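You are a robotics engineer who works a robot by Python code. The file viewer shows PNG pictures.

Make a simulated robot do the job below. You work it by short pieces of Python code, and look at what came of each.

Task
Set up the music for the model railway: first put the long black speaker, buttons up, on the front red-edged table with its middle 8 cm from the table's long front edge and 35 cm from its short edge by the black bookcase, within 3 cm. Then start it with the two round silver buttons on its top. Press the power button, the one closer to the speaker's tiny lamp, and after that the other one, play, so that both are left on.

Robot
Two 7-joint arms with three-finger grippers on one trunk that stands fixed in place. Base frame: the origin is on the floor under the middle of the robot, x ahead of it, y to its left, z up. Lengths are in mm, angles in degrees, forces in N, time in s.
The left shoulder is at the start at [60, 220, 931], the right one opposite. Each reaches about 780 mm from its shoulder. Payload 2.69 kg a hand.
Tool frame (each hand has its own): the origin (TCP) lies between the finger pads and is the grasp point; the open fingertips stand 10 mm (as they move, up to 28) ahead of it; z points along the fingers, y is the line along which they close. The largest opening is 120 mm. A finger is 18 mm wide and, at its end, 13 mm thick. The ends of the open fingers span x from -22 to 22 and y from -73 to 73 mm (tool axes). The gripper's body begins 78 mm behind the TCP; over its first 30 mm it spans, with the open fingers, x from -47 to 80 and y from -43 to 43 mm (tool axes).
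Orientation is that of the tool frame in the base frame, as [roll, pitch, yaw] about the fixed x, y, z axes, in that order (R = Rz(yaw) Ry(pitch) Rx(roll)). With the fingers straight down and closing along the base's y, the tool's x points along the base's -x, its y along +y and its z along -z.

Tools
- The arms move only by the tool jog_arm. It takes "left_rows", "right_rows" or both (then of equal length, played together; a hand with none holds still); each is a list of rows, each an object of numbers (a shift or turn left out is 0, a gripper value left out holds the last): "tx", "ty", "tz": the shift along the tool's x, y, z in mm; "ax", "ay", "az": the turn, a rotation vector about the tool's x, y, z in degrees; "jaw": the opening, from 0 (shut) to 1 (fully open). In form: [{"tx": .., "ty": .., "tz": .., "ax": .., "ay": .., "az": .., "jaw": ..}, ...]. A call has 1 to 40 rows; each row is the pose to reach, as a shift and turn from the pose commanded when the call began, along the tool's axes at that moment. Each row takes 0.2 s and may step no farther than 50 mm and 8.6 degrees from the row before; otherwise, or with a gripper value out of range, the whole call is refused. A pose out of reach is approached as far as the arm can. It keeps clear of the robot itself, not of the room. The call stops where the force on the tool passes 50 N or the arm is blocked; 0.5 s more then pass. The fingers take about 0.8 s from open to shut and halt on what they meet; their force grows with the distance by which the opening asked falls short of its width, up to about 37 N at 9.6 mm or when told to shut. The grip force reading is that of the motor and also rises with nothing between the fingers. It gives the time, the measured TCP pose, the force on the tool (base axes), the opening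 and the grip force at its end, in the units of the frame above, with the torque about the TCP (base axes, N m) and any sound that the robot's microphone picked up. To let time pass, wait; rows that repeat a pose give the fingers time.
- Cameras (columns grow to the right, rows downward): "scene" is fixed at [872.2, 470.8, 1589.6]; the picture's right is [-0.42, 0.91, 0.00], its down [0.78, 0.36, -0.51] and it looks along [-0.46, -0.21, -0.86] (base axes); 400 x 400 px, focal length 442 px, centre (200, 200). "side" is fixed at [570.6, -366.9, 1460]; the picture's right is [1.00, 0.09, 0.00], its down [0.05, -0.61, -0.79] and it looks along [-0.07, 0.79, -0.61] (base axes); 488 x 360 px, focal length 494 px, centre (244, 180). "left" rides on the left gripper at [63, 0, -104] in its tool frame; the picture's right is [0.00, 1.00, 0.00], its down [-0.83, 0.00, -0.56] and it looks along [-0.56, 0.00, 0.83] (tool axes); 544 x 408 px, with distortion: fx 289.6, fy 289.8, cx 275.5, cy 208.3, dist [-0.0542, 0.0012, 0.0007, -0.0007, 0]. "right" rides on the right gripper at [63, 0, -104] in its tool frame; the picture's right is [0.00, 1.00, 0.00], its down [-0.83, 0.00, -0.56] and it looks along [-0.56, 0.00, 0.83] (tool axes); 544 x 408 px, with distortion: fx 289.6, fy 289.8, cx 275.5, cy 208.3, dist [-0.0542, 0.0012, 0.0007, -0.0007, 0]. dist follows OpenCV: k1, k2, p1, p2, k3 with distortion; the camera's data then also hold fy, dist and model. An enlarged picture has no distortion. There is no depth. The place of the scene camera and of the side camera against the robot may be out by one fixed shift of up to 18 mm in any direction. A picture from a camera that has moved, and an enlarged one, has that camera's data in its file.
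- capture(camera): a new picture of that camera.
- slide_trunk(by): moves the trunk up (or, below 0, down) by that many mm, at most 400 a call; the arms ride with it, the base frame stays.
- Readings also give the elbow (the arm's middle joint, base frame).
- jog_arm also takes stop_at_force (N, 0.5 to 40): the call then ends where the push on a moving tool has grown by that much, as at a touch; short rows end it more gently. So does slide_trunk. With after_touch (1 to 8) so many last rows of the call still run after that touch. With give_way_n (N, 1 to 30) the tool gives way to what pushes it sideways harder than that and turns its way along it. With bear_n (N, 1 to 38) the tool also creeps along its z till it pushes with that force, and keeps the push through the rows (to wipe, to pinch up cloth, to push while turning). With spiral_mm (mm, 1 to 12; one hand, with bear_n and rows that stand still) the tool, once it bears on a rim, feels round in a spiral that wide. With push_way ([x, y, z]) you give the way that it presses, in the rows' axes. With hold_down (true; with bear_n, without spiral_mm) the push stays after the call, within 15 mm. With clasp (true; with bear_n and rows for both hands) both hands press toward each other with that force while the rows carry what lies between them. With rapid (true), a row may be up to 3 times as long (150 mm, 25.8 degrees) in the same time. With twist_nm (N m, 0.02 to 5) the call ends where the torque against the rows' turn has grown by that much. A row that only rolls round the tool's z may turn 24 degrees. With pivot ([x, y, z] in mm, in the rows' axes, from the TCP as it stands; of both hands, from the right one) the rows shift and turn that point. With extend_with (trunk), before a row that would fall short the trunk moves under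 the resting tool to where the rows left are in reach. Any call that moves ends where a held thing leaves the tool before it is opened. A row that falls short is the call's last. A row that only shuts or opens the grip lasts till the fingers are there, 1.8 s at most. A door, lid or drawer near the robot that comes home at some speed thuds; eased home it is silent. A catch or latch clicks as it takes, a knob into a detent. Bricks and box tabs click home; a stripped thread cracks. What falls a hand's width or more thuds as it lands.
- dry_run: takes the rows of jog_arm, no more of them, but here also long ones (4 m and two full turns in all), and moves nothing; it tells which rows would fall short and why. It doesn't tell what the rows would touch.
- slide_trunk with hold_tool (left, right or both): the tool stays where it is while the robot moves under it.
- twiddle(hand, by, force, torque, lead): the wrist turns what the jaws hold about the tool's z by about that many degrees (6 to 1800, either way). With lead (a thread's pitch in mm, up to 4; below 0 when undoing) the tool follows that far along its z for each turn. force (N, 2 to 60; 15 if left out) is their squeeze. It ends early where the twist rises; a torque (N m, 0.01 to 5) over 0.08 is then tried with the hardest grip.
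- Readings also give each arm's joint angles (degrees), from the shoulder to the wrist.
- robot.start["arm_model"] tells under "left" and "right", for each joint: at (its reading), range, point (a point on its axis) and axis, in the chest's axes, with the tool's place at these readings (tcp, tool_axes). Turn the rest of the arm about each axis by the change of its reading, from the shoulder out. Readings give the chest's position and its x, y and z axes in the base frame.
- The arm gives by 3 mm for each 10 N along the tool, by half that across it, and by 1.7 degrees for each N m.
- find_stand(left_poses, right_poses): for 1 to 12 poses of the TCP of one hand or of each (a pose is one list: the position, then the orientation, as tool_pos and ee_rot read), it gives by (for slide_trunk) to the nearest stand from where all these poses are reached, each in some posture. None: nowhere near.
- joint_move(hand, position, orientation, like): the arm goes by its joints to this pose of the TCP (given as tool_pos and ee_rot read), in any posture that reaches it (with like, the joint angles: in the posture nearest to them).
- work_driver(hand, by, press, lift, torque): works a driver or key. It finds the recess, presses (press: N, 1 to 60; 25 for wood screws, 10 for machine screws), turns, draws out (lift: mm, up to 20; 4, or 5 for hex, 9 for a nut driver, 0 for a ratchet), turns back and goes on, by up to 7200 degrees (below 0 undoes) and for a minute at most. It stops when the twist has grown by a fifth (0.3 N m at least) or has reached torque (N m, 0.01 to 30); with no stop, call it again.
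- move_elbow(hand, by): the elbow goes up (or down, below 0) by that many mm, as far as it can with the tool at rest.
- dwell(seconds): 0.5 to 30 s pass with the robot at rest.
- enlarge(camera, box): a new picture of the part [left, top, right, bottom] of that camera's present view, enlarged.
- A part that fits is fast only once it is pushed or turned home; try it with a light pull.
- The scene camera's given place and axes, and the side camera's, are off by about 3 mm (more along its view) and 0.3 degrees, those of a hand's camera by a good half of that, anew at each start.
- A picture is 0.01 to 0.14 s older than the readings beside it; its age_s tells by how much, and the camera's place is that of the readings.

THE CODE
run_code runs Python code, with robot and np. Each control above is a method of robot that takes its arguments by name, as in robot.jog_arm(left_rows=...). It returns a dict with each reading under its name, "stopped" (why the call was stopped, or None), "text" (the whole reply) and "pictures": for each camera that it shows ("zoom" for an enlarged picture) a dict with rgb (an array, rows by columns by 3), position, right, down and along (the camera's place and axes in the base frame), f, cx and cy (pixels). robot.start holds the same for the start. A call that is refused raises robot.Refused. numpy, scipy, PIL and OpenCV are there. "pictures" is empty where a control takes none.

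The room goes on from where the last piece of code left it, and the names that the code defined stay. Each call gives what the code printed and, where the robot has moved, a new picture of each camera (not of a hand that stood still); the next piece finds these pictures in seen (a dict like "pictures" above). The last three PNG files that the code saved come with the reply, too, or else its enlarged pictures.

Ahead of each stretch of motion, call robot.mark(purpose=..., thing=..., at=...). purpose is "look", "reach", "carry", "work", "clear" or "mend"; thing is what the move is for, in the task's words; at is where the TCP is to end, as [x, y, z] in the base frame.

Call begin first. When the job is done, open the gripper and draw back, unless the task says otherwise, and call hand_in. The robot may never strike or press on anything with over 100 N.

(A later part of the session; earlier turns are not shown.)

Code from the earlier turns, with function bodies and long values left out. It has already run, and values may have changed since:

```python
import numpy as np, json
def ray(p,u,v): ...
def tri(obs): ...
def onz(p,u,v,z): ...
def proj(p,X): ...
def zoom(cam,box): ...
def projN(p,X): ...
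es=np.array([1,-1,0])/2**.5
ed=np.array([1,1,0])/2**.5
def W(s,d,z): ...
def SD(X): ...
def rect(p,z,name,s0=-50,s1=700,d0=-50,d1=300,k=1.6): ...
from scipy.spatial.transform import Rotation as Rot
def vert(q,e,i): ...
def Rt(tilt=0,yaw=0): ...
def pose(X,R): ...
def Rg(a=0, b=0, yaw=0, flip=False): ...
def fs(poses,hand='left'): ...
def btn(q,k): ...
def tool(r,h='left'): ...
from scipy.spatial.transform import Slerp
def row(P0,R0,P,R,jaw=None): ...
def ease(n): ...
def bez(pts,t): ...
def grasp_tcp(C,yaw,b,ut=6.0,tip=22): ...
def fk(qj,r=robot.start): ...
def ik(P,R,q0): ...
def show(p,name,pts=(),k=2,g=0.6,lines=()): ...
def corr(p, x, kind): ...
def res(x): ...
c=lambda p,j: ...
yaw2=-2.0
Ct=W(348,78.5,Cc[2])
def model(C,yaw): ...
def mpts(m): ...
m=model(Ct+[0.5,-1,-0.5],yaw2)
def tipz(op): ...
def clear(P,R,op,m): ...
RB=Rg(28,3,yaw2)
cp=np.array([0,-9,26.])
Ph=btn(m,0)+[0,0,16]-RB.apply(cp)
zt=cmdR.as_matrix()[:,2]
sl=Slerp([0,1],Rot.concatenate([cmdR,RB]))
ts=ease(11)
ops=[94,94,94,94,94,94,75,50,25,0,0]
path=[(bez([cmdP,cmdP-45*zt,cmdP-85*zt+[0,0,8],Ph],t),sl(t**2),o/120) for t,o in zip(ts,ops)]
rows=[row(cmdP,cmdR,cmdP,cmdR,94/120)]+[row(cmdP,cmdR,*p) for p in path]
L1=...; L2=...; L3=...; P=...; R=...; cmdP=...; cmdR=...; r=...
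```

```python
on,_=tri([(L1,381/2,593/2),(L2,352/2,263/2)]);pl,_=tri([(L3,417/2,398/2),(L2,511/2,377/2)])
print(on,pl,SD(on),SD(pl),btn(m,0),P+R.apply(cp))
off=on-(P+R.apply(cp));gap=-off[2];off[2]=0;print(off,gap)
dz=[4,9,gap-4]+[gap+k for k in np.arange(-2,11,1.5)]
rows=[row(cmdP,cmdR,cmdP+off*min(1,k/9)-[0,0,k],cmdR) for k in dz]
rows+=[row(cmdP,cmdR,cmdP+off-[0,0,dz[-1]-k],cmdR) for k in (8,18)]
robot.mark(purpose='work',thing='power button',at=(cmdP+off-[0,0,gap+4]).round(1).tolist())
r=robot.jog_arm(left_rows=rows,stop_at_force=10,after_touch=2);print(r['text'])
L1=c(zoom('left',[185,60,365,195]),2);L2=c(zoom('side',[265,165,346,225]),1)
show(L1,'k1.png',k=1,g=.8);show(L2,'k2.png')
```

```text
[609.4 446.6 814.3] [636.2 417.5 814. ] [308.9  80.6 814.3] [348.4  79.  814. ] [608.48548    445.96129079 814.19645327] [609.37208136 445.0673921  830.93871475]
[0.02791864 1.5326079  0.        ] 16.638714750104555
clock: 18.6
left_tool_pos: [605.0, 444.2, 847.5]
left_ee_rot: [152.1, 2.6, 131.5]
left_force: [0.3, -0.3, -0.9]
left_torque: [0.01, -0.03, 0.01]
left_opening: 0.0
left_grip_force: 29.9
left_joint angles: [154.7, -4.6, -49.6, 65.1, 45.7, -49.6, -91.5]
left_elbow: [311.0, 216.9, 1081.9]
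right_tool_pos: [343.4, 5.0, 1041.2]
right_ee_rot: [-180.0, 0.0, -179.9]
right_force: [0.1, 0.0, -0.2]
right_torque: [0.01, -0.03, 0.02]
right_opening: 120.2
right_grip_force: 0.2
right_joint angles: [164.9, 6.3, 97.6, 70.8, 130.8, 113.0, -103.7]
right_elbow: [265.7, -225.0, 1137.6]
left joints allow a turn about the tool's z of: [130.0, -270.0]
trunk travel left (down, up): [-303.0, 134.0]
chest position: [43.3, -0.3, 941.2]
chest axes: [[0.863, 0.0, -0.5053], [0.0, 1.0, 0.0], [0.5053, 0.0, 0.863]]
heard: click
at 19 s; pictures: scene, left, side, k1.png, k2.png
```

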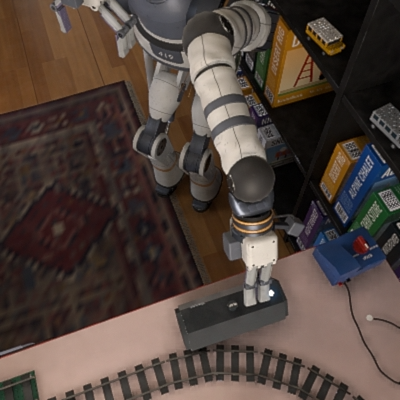

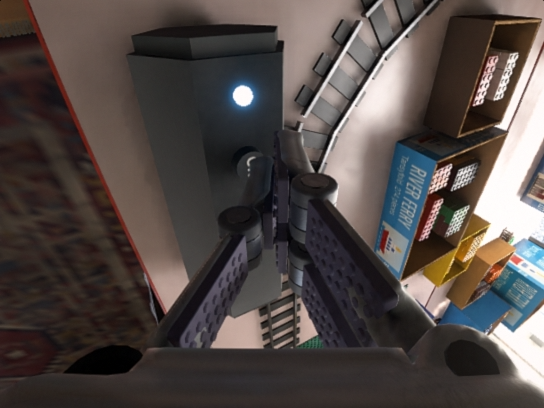

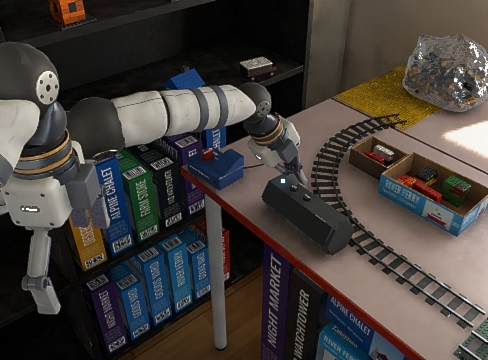

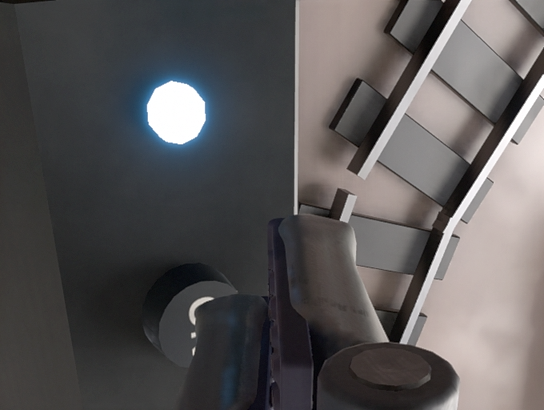

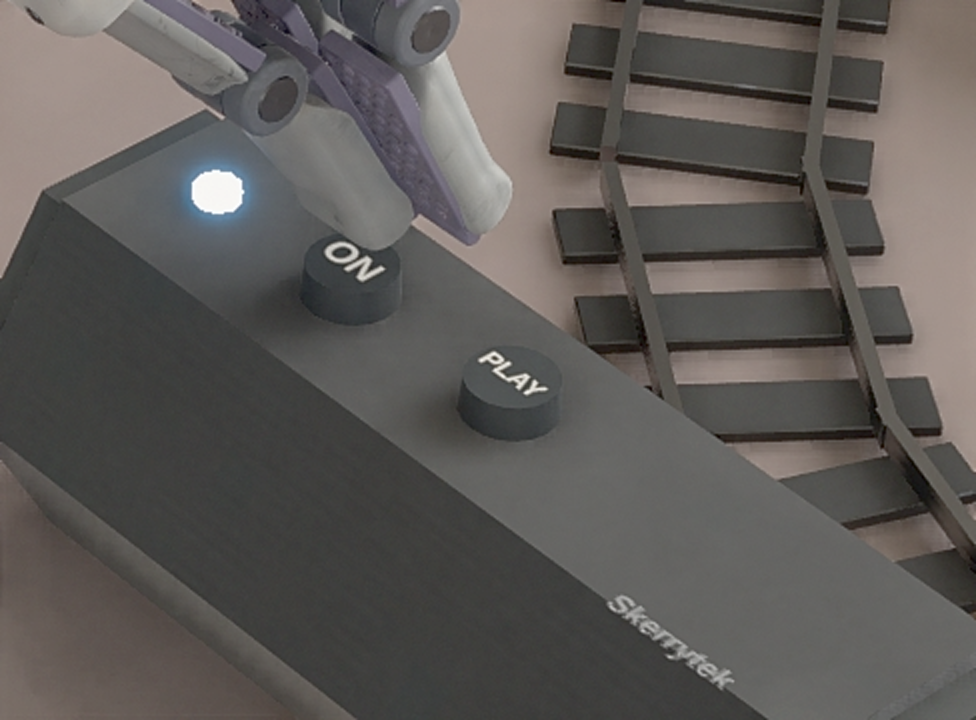

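```python
print(r['stopped'])
low=cmdP[2]-dz[-1]
cmdP=cmdP+off-[0,0,dz[-1]-18] if r['stopped'] is None else tool(r)[0]
sh=btn(m,1)-btn(m,0);P2=cmdP+sh
robot.mark(purpose='reach',thing='play button',at=P2.round(1).tolist())
r=robot.jog_arm(left_rows=[row(cmdP,cmdR,bez([cmdP,cmdP+sh*.15+[0,0,7],P2+[0,0,7],P2],t),cmdR) for t in ease(5)])
cmdP=P2;P,R=tool(r);off=pl-(P+R.apply(cp));print(r['stopped'],P,off,r['left_force']);off[2]=0
if r['stopped'] is None and np.linalg.norm(off)<4:
    D=cmdP[2]-low;dz=[3]+list(np.linspace(6,D,9))
    rows=[row(cmdP,cmdR,cmdP+off*min(1,k/6)-[0,0,k],cmdR) for k in dz]+[row(cmdP,cmdR,cmdP+off-[0,0,D-k],cmdR) for k in (8,20)]
    robot.mark(purpose='work',thing='play button',at=(cmdP+off-[0,0,D-3]).round(1).tolist())
    r=robot.jog_arm(left_rows=rows,stop_at_force=10,after_touch=2);print(r['stopped'],r['text'])
    cmdP=cmdP+off-[0,0,D-20] if r['stopped'] is None else tool(r)[0]
    show(c(zoom('side',[255,165,363,260]),1),'k2.png')
```

```text
None
None [632.1 415.1 848.7] [ 0.16265881  0.49022712 -7.53660345] [-0.1, 0.1, 0.0]
None clock: 23.1
left_tool_pos: [631.4, 415.1, 849.0]
left_ee_rot: [152.1, 2.6, 131.5]
left_force: [0.2, 0.1, -0.2]
left_torque: [0.02, -0.02, 0.02]
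left_opening: 0.0
left_grip_force: 30.2
left_joint angles: [151.3, -5.8, -49.6, 57.0, 43.6, -53.1, -83.7]
left_elbow: [323.8, 211.2, 1065.5]
right_tool_pos: [343.4, 5.0, 1041.2]
right_ee_rot: [-180.0, 0.0, -179.9]
right_force: [0.0, -0.1, 0.4]
right_torque: [0.0, 0.04, 0.01]
right_opening: 120.2
right_grip_force: 0.0
right_joint angles: [164.9, 6.3, 97.6, 70.8, 130.8, 113.0, -103.7]
right_elbow: [265.7, -225.0, 1137.6]
left joints allow a turn about the tool's z of: [130.0, -260.0]
trunk travel left (down, up): [-303.0, 134.0]
chest position: [43.3, -0.3, 941.2]
chest axes: [[0.863, 0.0, -0.5053], [0.0, 1.0, 0.0], [0.5053, 0.0, 0.863]]
heard: click
at 23 s; pictures: scene, left, side, k2.png
```

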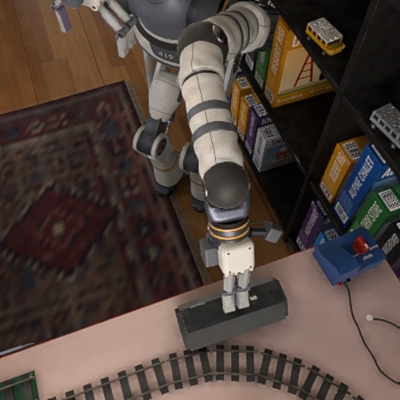

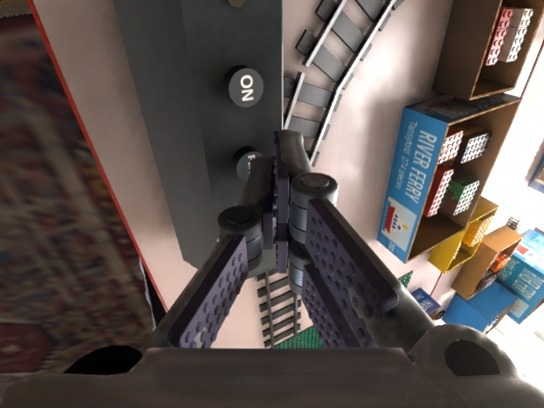

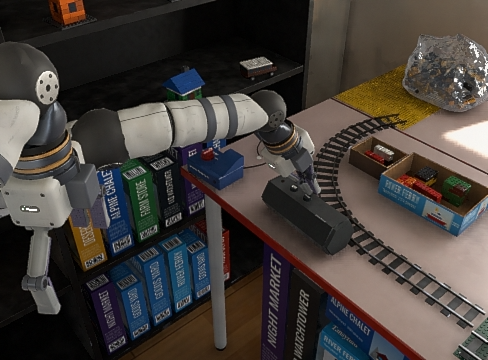

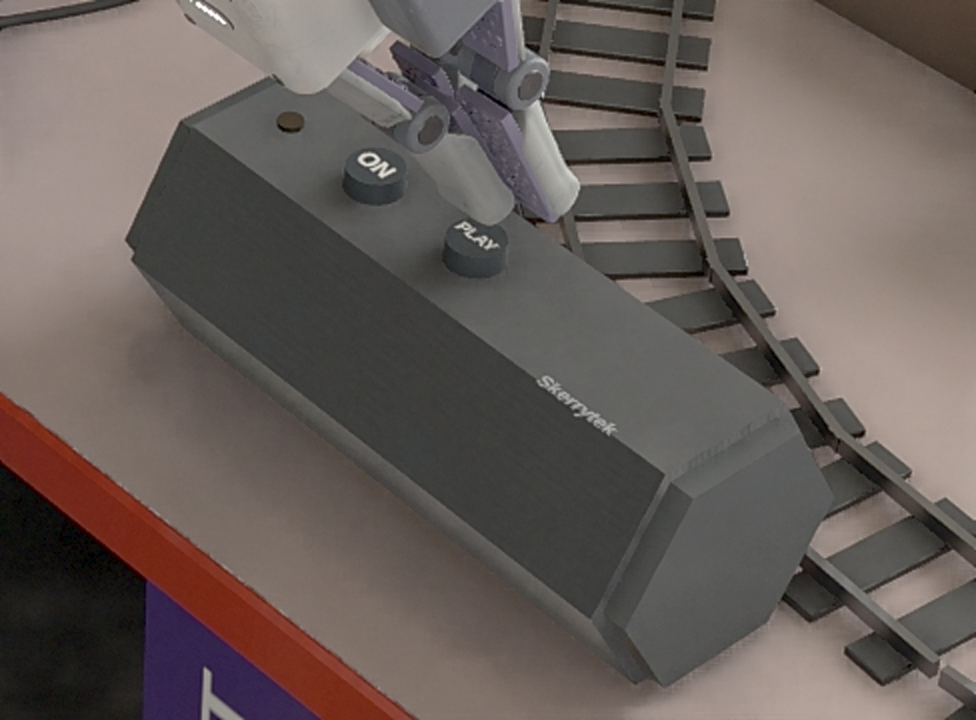

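```python
import time
def lamp():
    rr=robot.capture(camera='side');p=c(rr['pictures']['side'],1);u,v=proj(p,btn(m,2)).round().astype(int)
    return rr.get('clock'),p['rgb'][v-1:v+1,u-1:u+1].reshape(-1,3).mean(0).round(),rr['text'][-60:]
print(lamp())
for i in range(6):
    rr=robot.dwell(seconds=0.5);print(rr['clock'],rr.get('heard'),lamp())
```

```text
(None, array([22., 19., 15.]), 'taken')
23.6 None (None, array([244., 244., 242.]), 'taken')
24.1 None (None, array([22., 19., 14.]), 'taken')
24.6 None (None, array([244., 244., 243.]), 'taken')
25.1 None (None, array([24., 19., 16.]), 'taken')
25.7 None (None, array([243., 244., 243.]), 'taken')
26.2 None (None, array([23., 19., 14.]), 'taken')
at 26 s; pictures: scene, side
```

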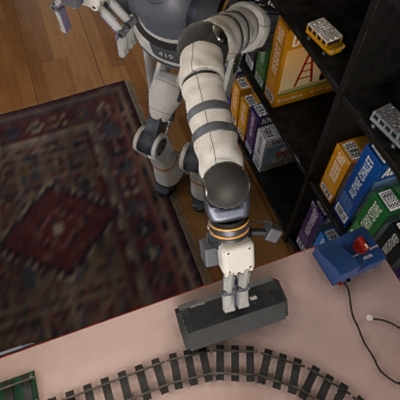

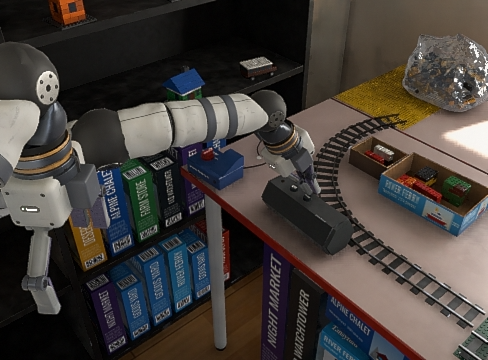

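```python
Pe=cmdP+np.array([-75,-25,115]);ts=ease(8)
js=[0,0,.1,.4,.7,1,1,1]
rows=[row(cmdP,cmdR,bez([cmdP,cmdP+[-15,-8,60],Pe],t),cmdR,j) for t,j in zip(ts,js)]
d=robot.dry_run(left_rows=rows)['text'];print(d)
if 'every row' in d:
    robot.mark(purpose='clear',thing='long black speaker',at=Pe.round(1).tolist())
    r=robot.jog_arm(left_rows=rows);print(r['stopped'],r['text'])
    F1=c(zoom('scene',[165,250,295,380]),0);F2=c(zoom('side',[245,160,380,260]),1)
    show(F1,'k3.png',mpts(m));show(F2,'k2.png',mpts(m));print(m[:3],lamp())
```

```text
every row is in reach
None clock: 28.1
left_tool_pos: [558.9, 391.1, 965.9]
left_ee_rot: [151.9, 2.6, 131.6]
left_force: [0.5, 0.6, 0.7]
left_torque: [0.02, 0.01, -0.02]
left_opening: 119.8
left_grip_force: 0.0
left_joint angles: [169.3, -15.5, -53.7, 72.4, 42.8, -62.2, -89.7]
left_elbow: [258.4, 162.6, 1136.3]
right_tool_pos: [343.3, 4.9, 1041.1]
right_ee_rot: [-180.0, 0.0, -179.9]
right_force: [-0.2, -0.7, -0.9]
right_torque: [0.03, -0.02, -0.01]
right_opening: 120.2
right_grip_force: 0.1
right_joint angles: [164.8, 6.3, 97.6, 70.9, 130.8, 112.9, -103.7]
right_elbow: [265.7, -225.0, 1137.6]
left joints allow a turn about the tool's z of: [80.0, -270.0]
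trunk travel left (down, up): [-303.0, 134.0]
chest position: [43.2, -0.3, 941.4]
chest axes: [[0.8632, 0.0, -0.5049], [0.0, 1.0, 0.0], [0.5049, 0.0, 0.8632]]
[349.1  78.1 769.3] (None, array([23., 20., 15.]), 'taken')
at 28 s; pictures: scene, left, side, k3.png, k2.png
```

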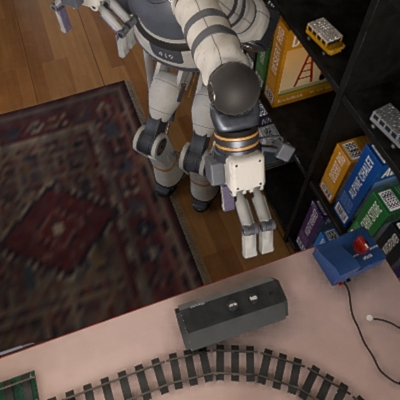

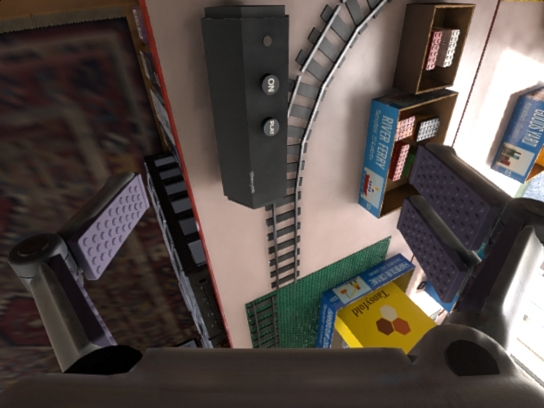

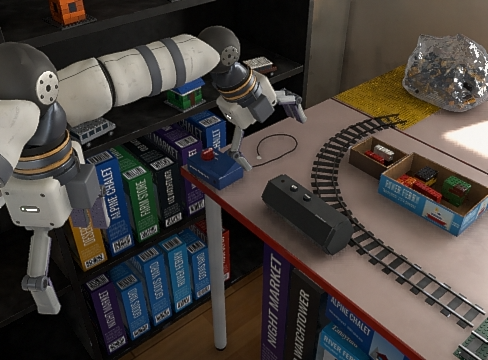

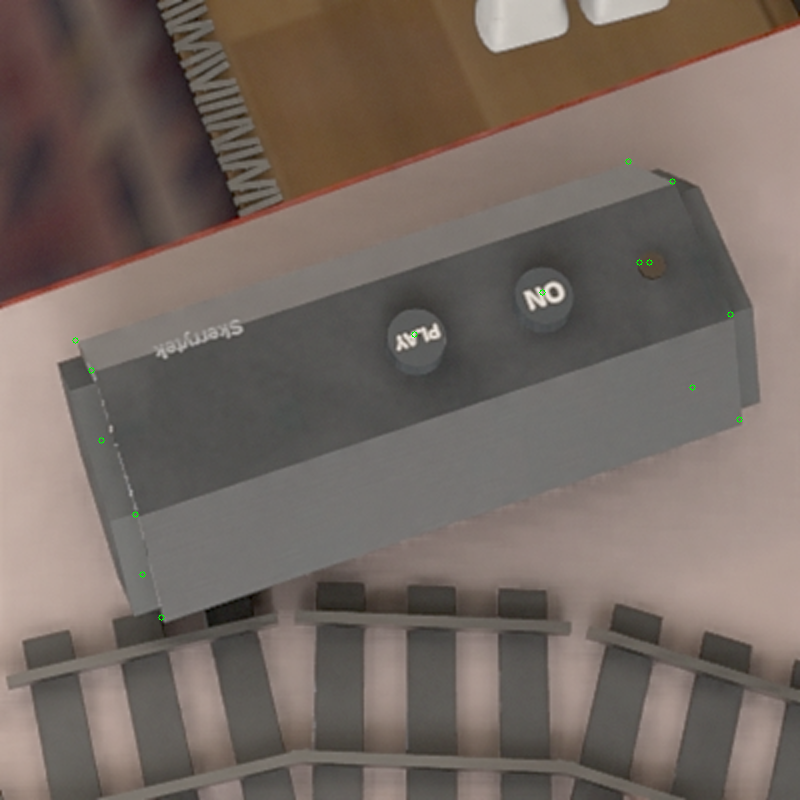

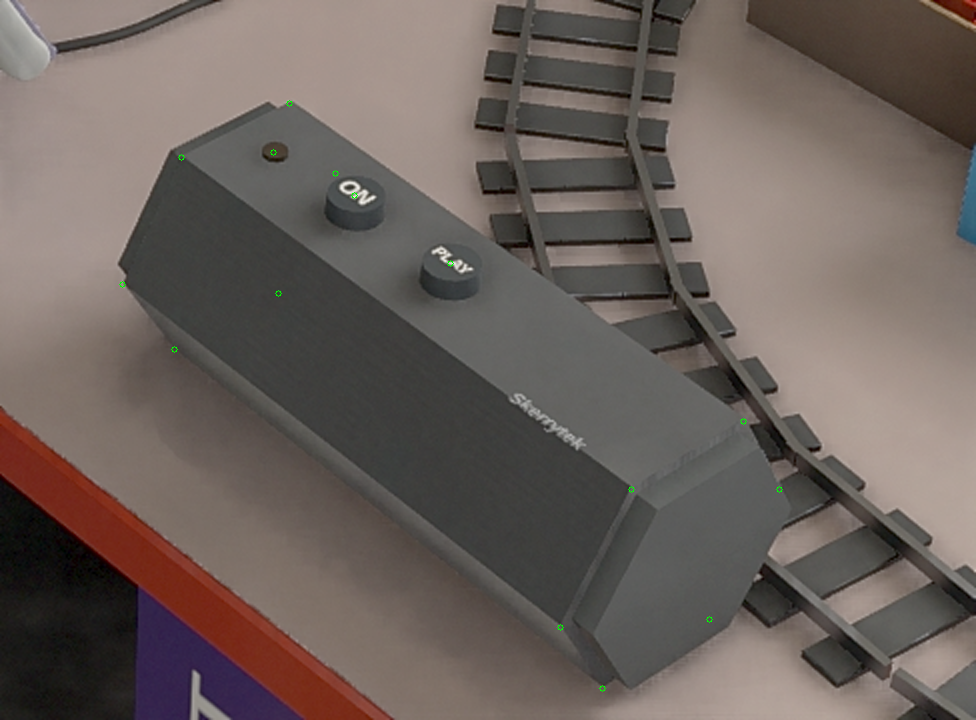

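```python
rr=robot.dwell(seconds=0.5);print(rr['clock'],rr.get('heard'),lamp())
```

```text
28.6 None (None, array([243., 244., 242.]), 'taken')
at 29 s; pictures: scene, side
```

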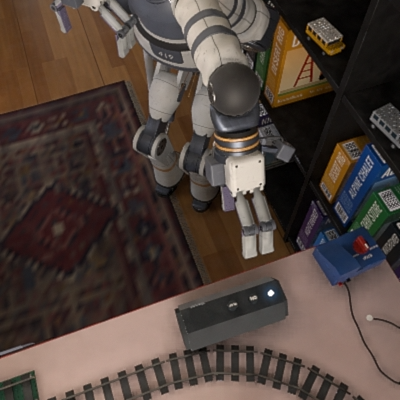

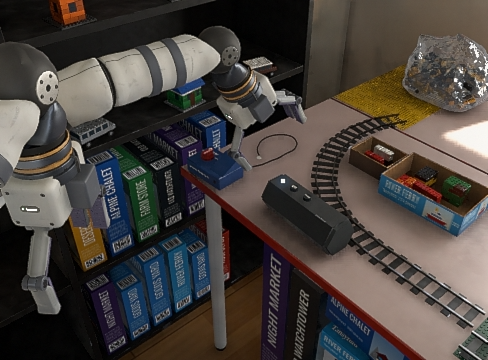

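Request:
hand_in()

```text
Handed in.
```

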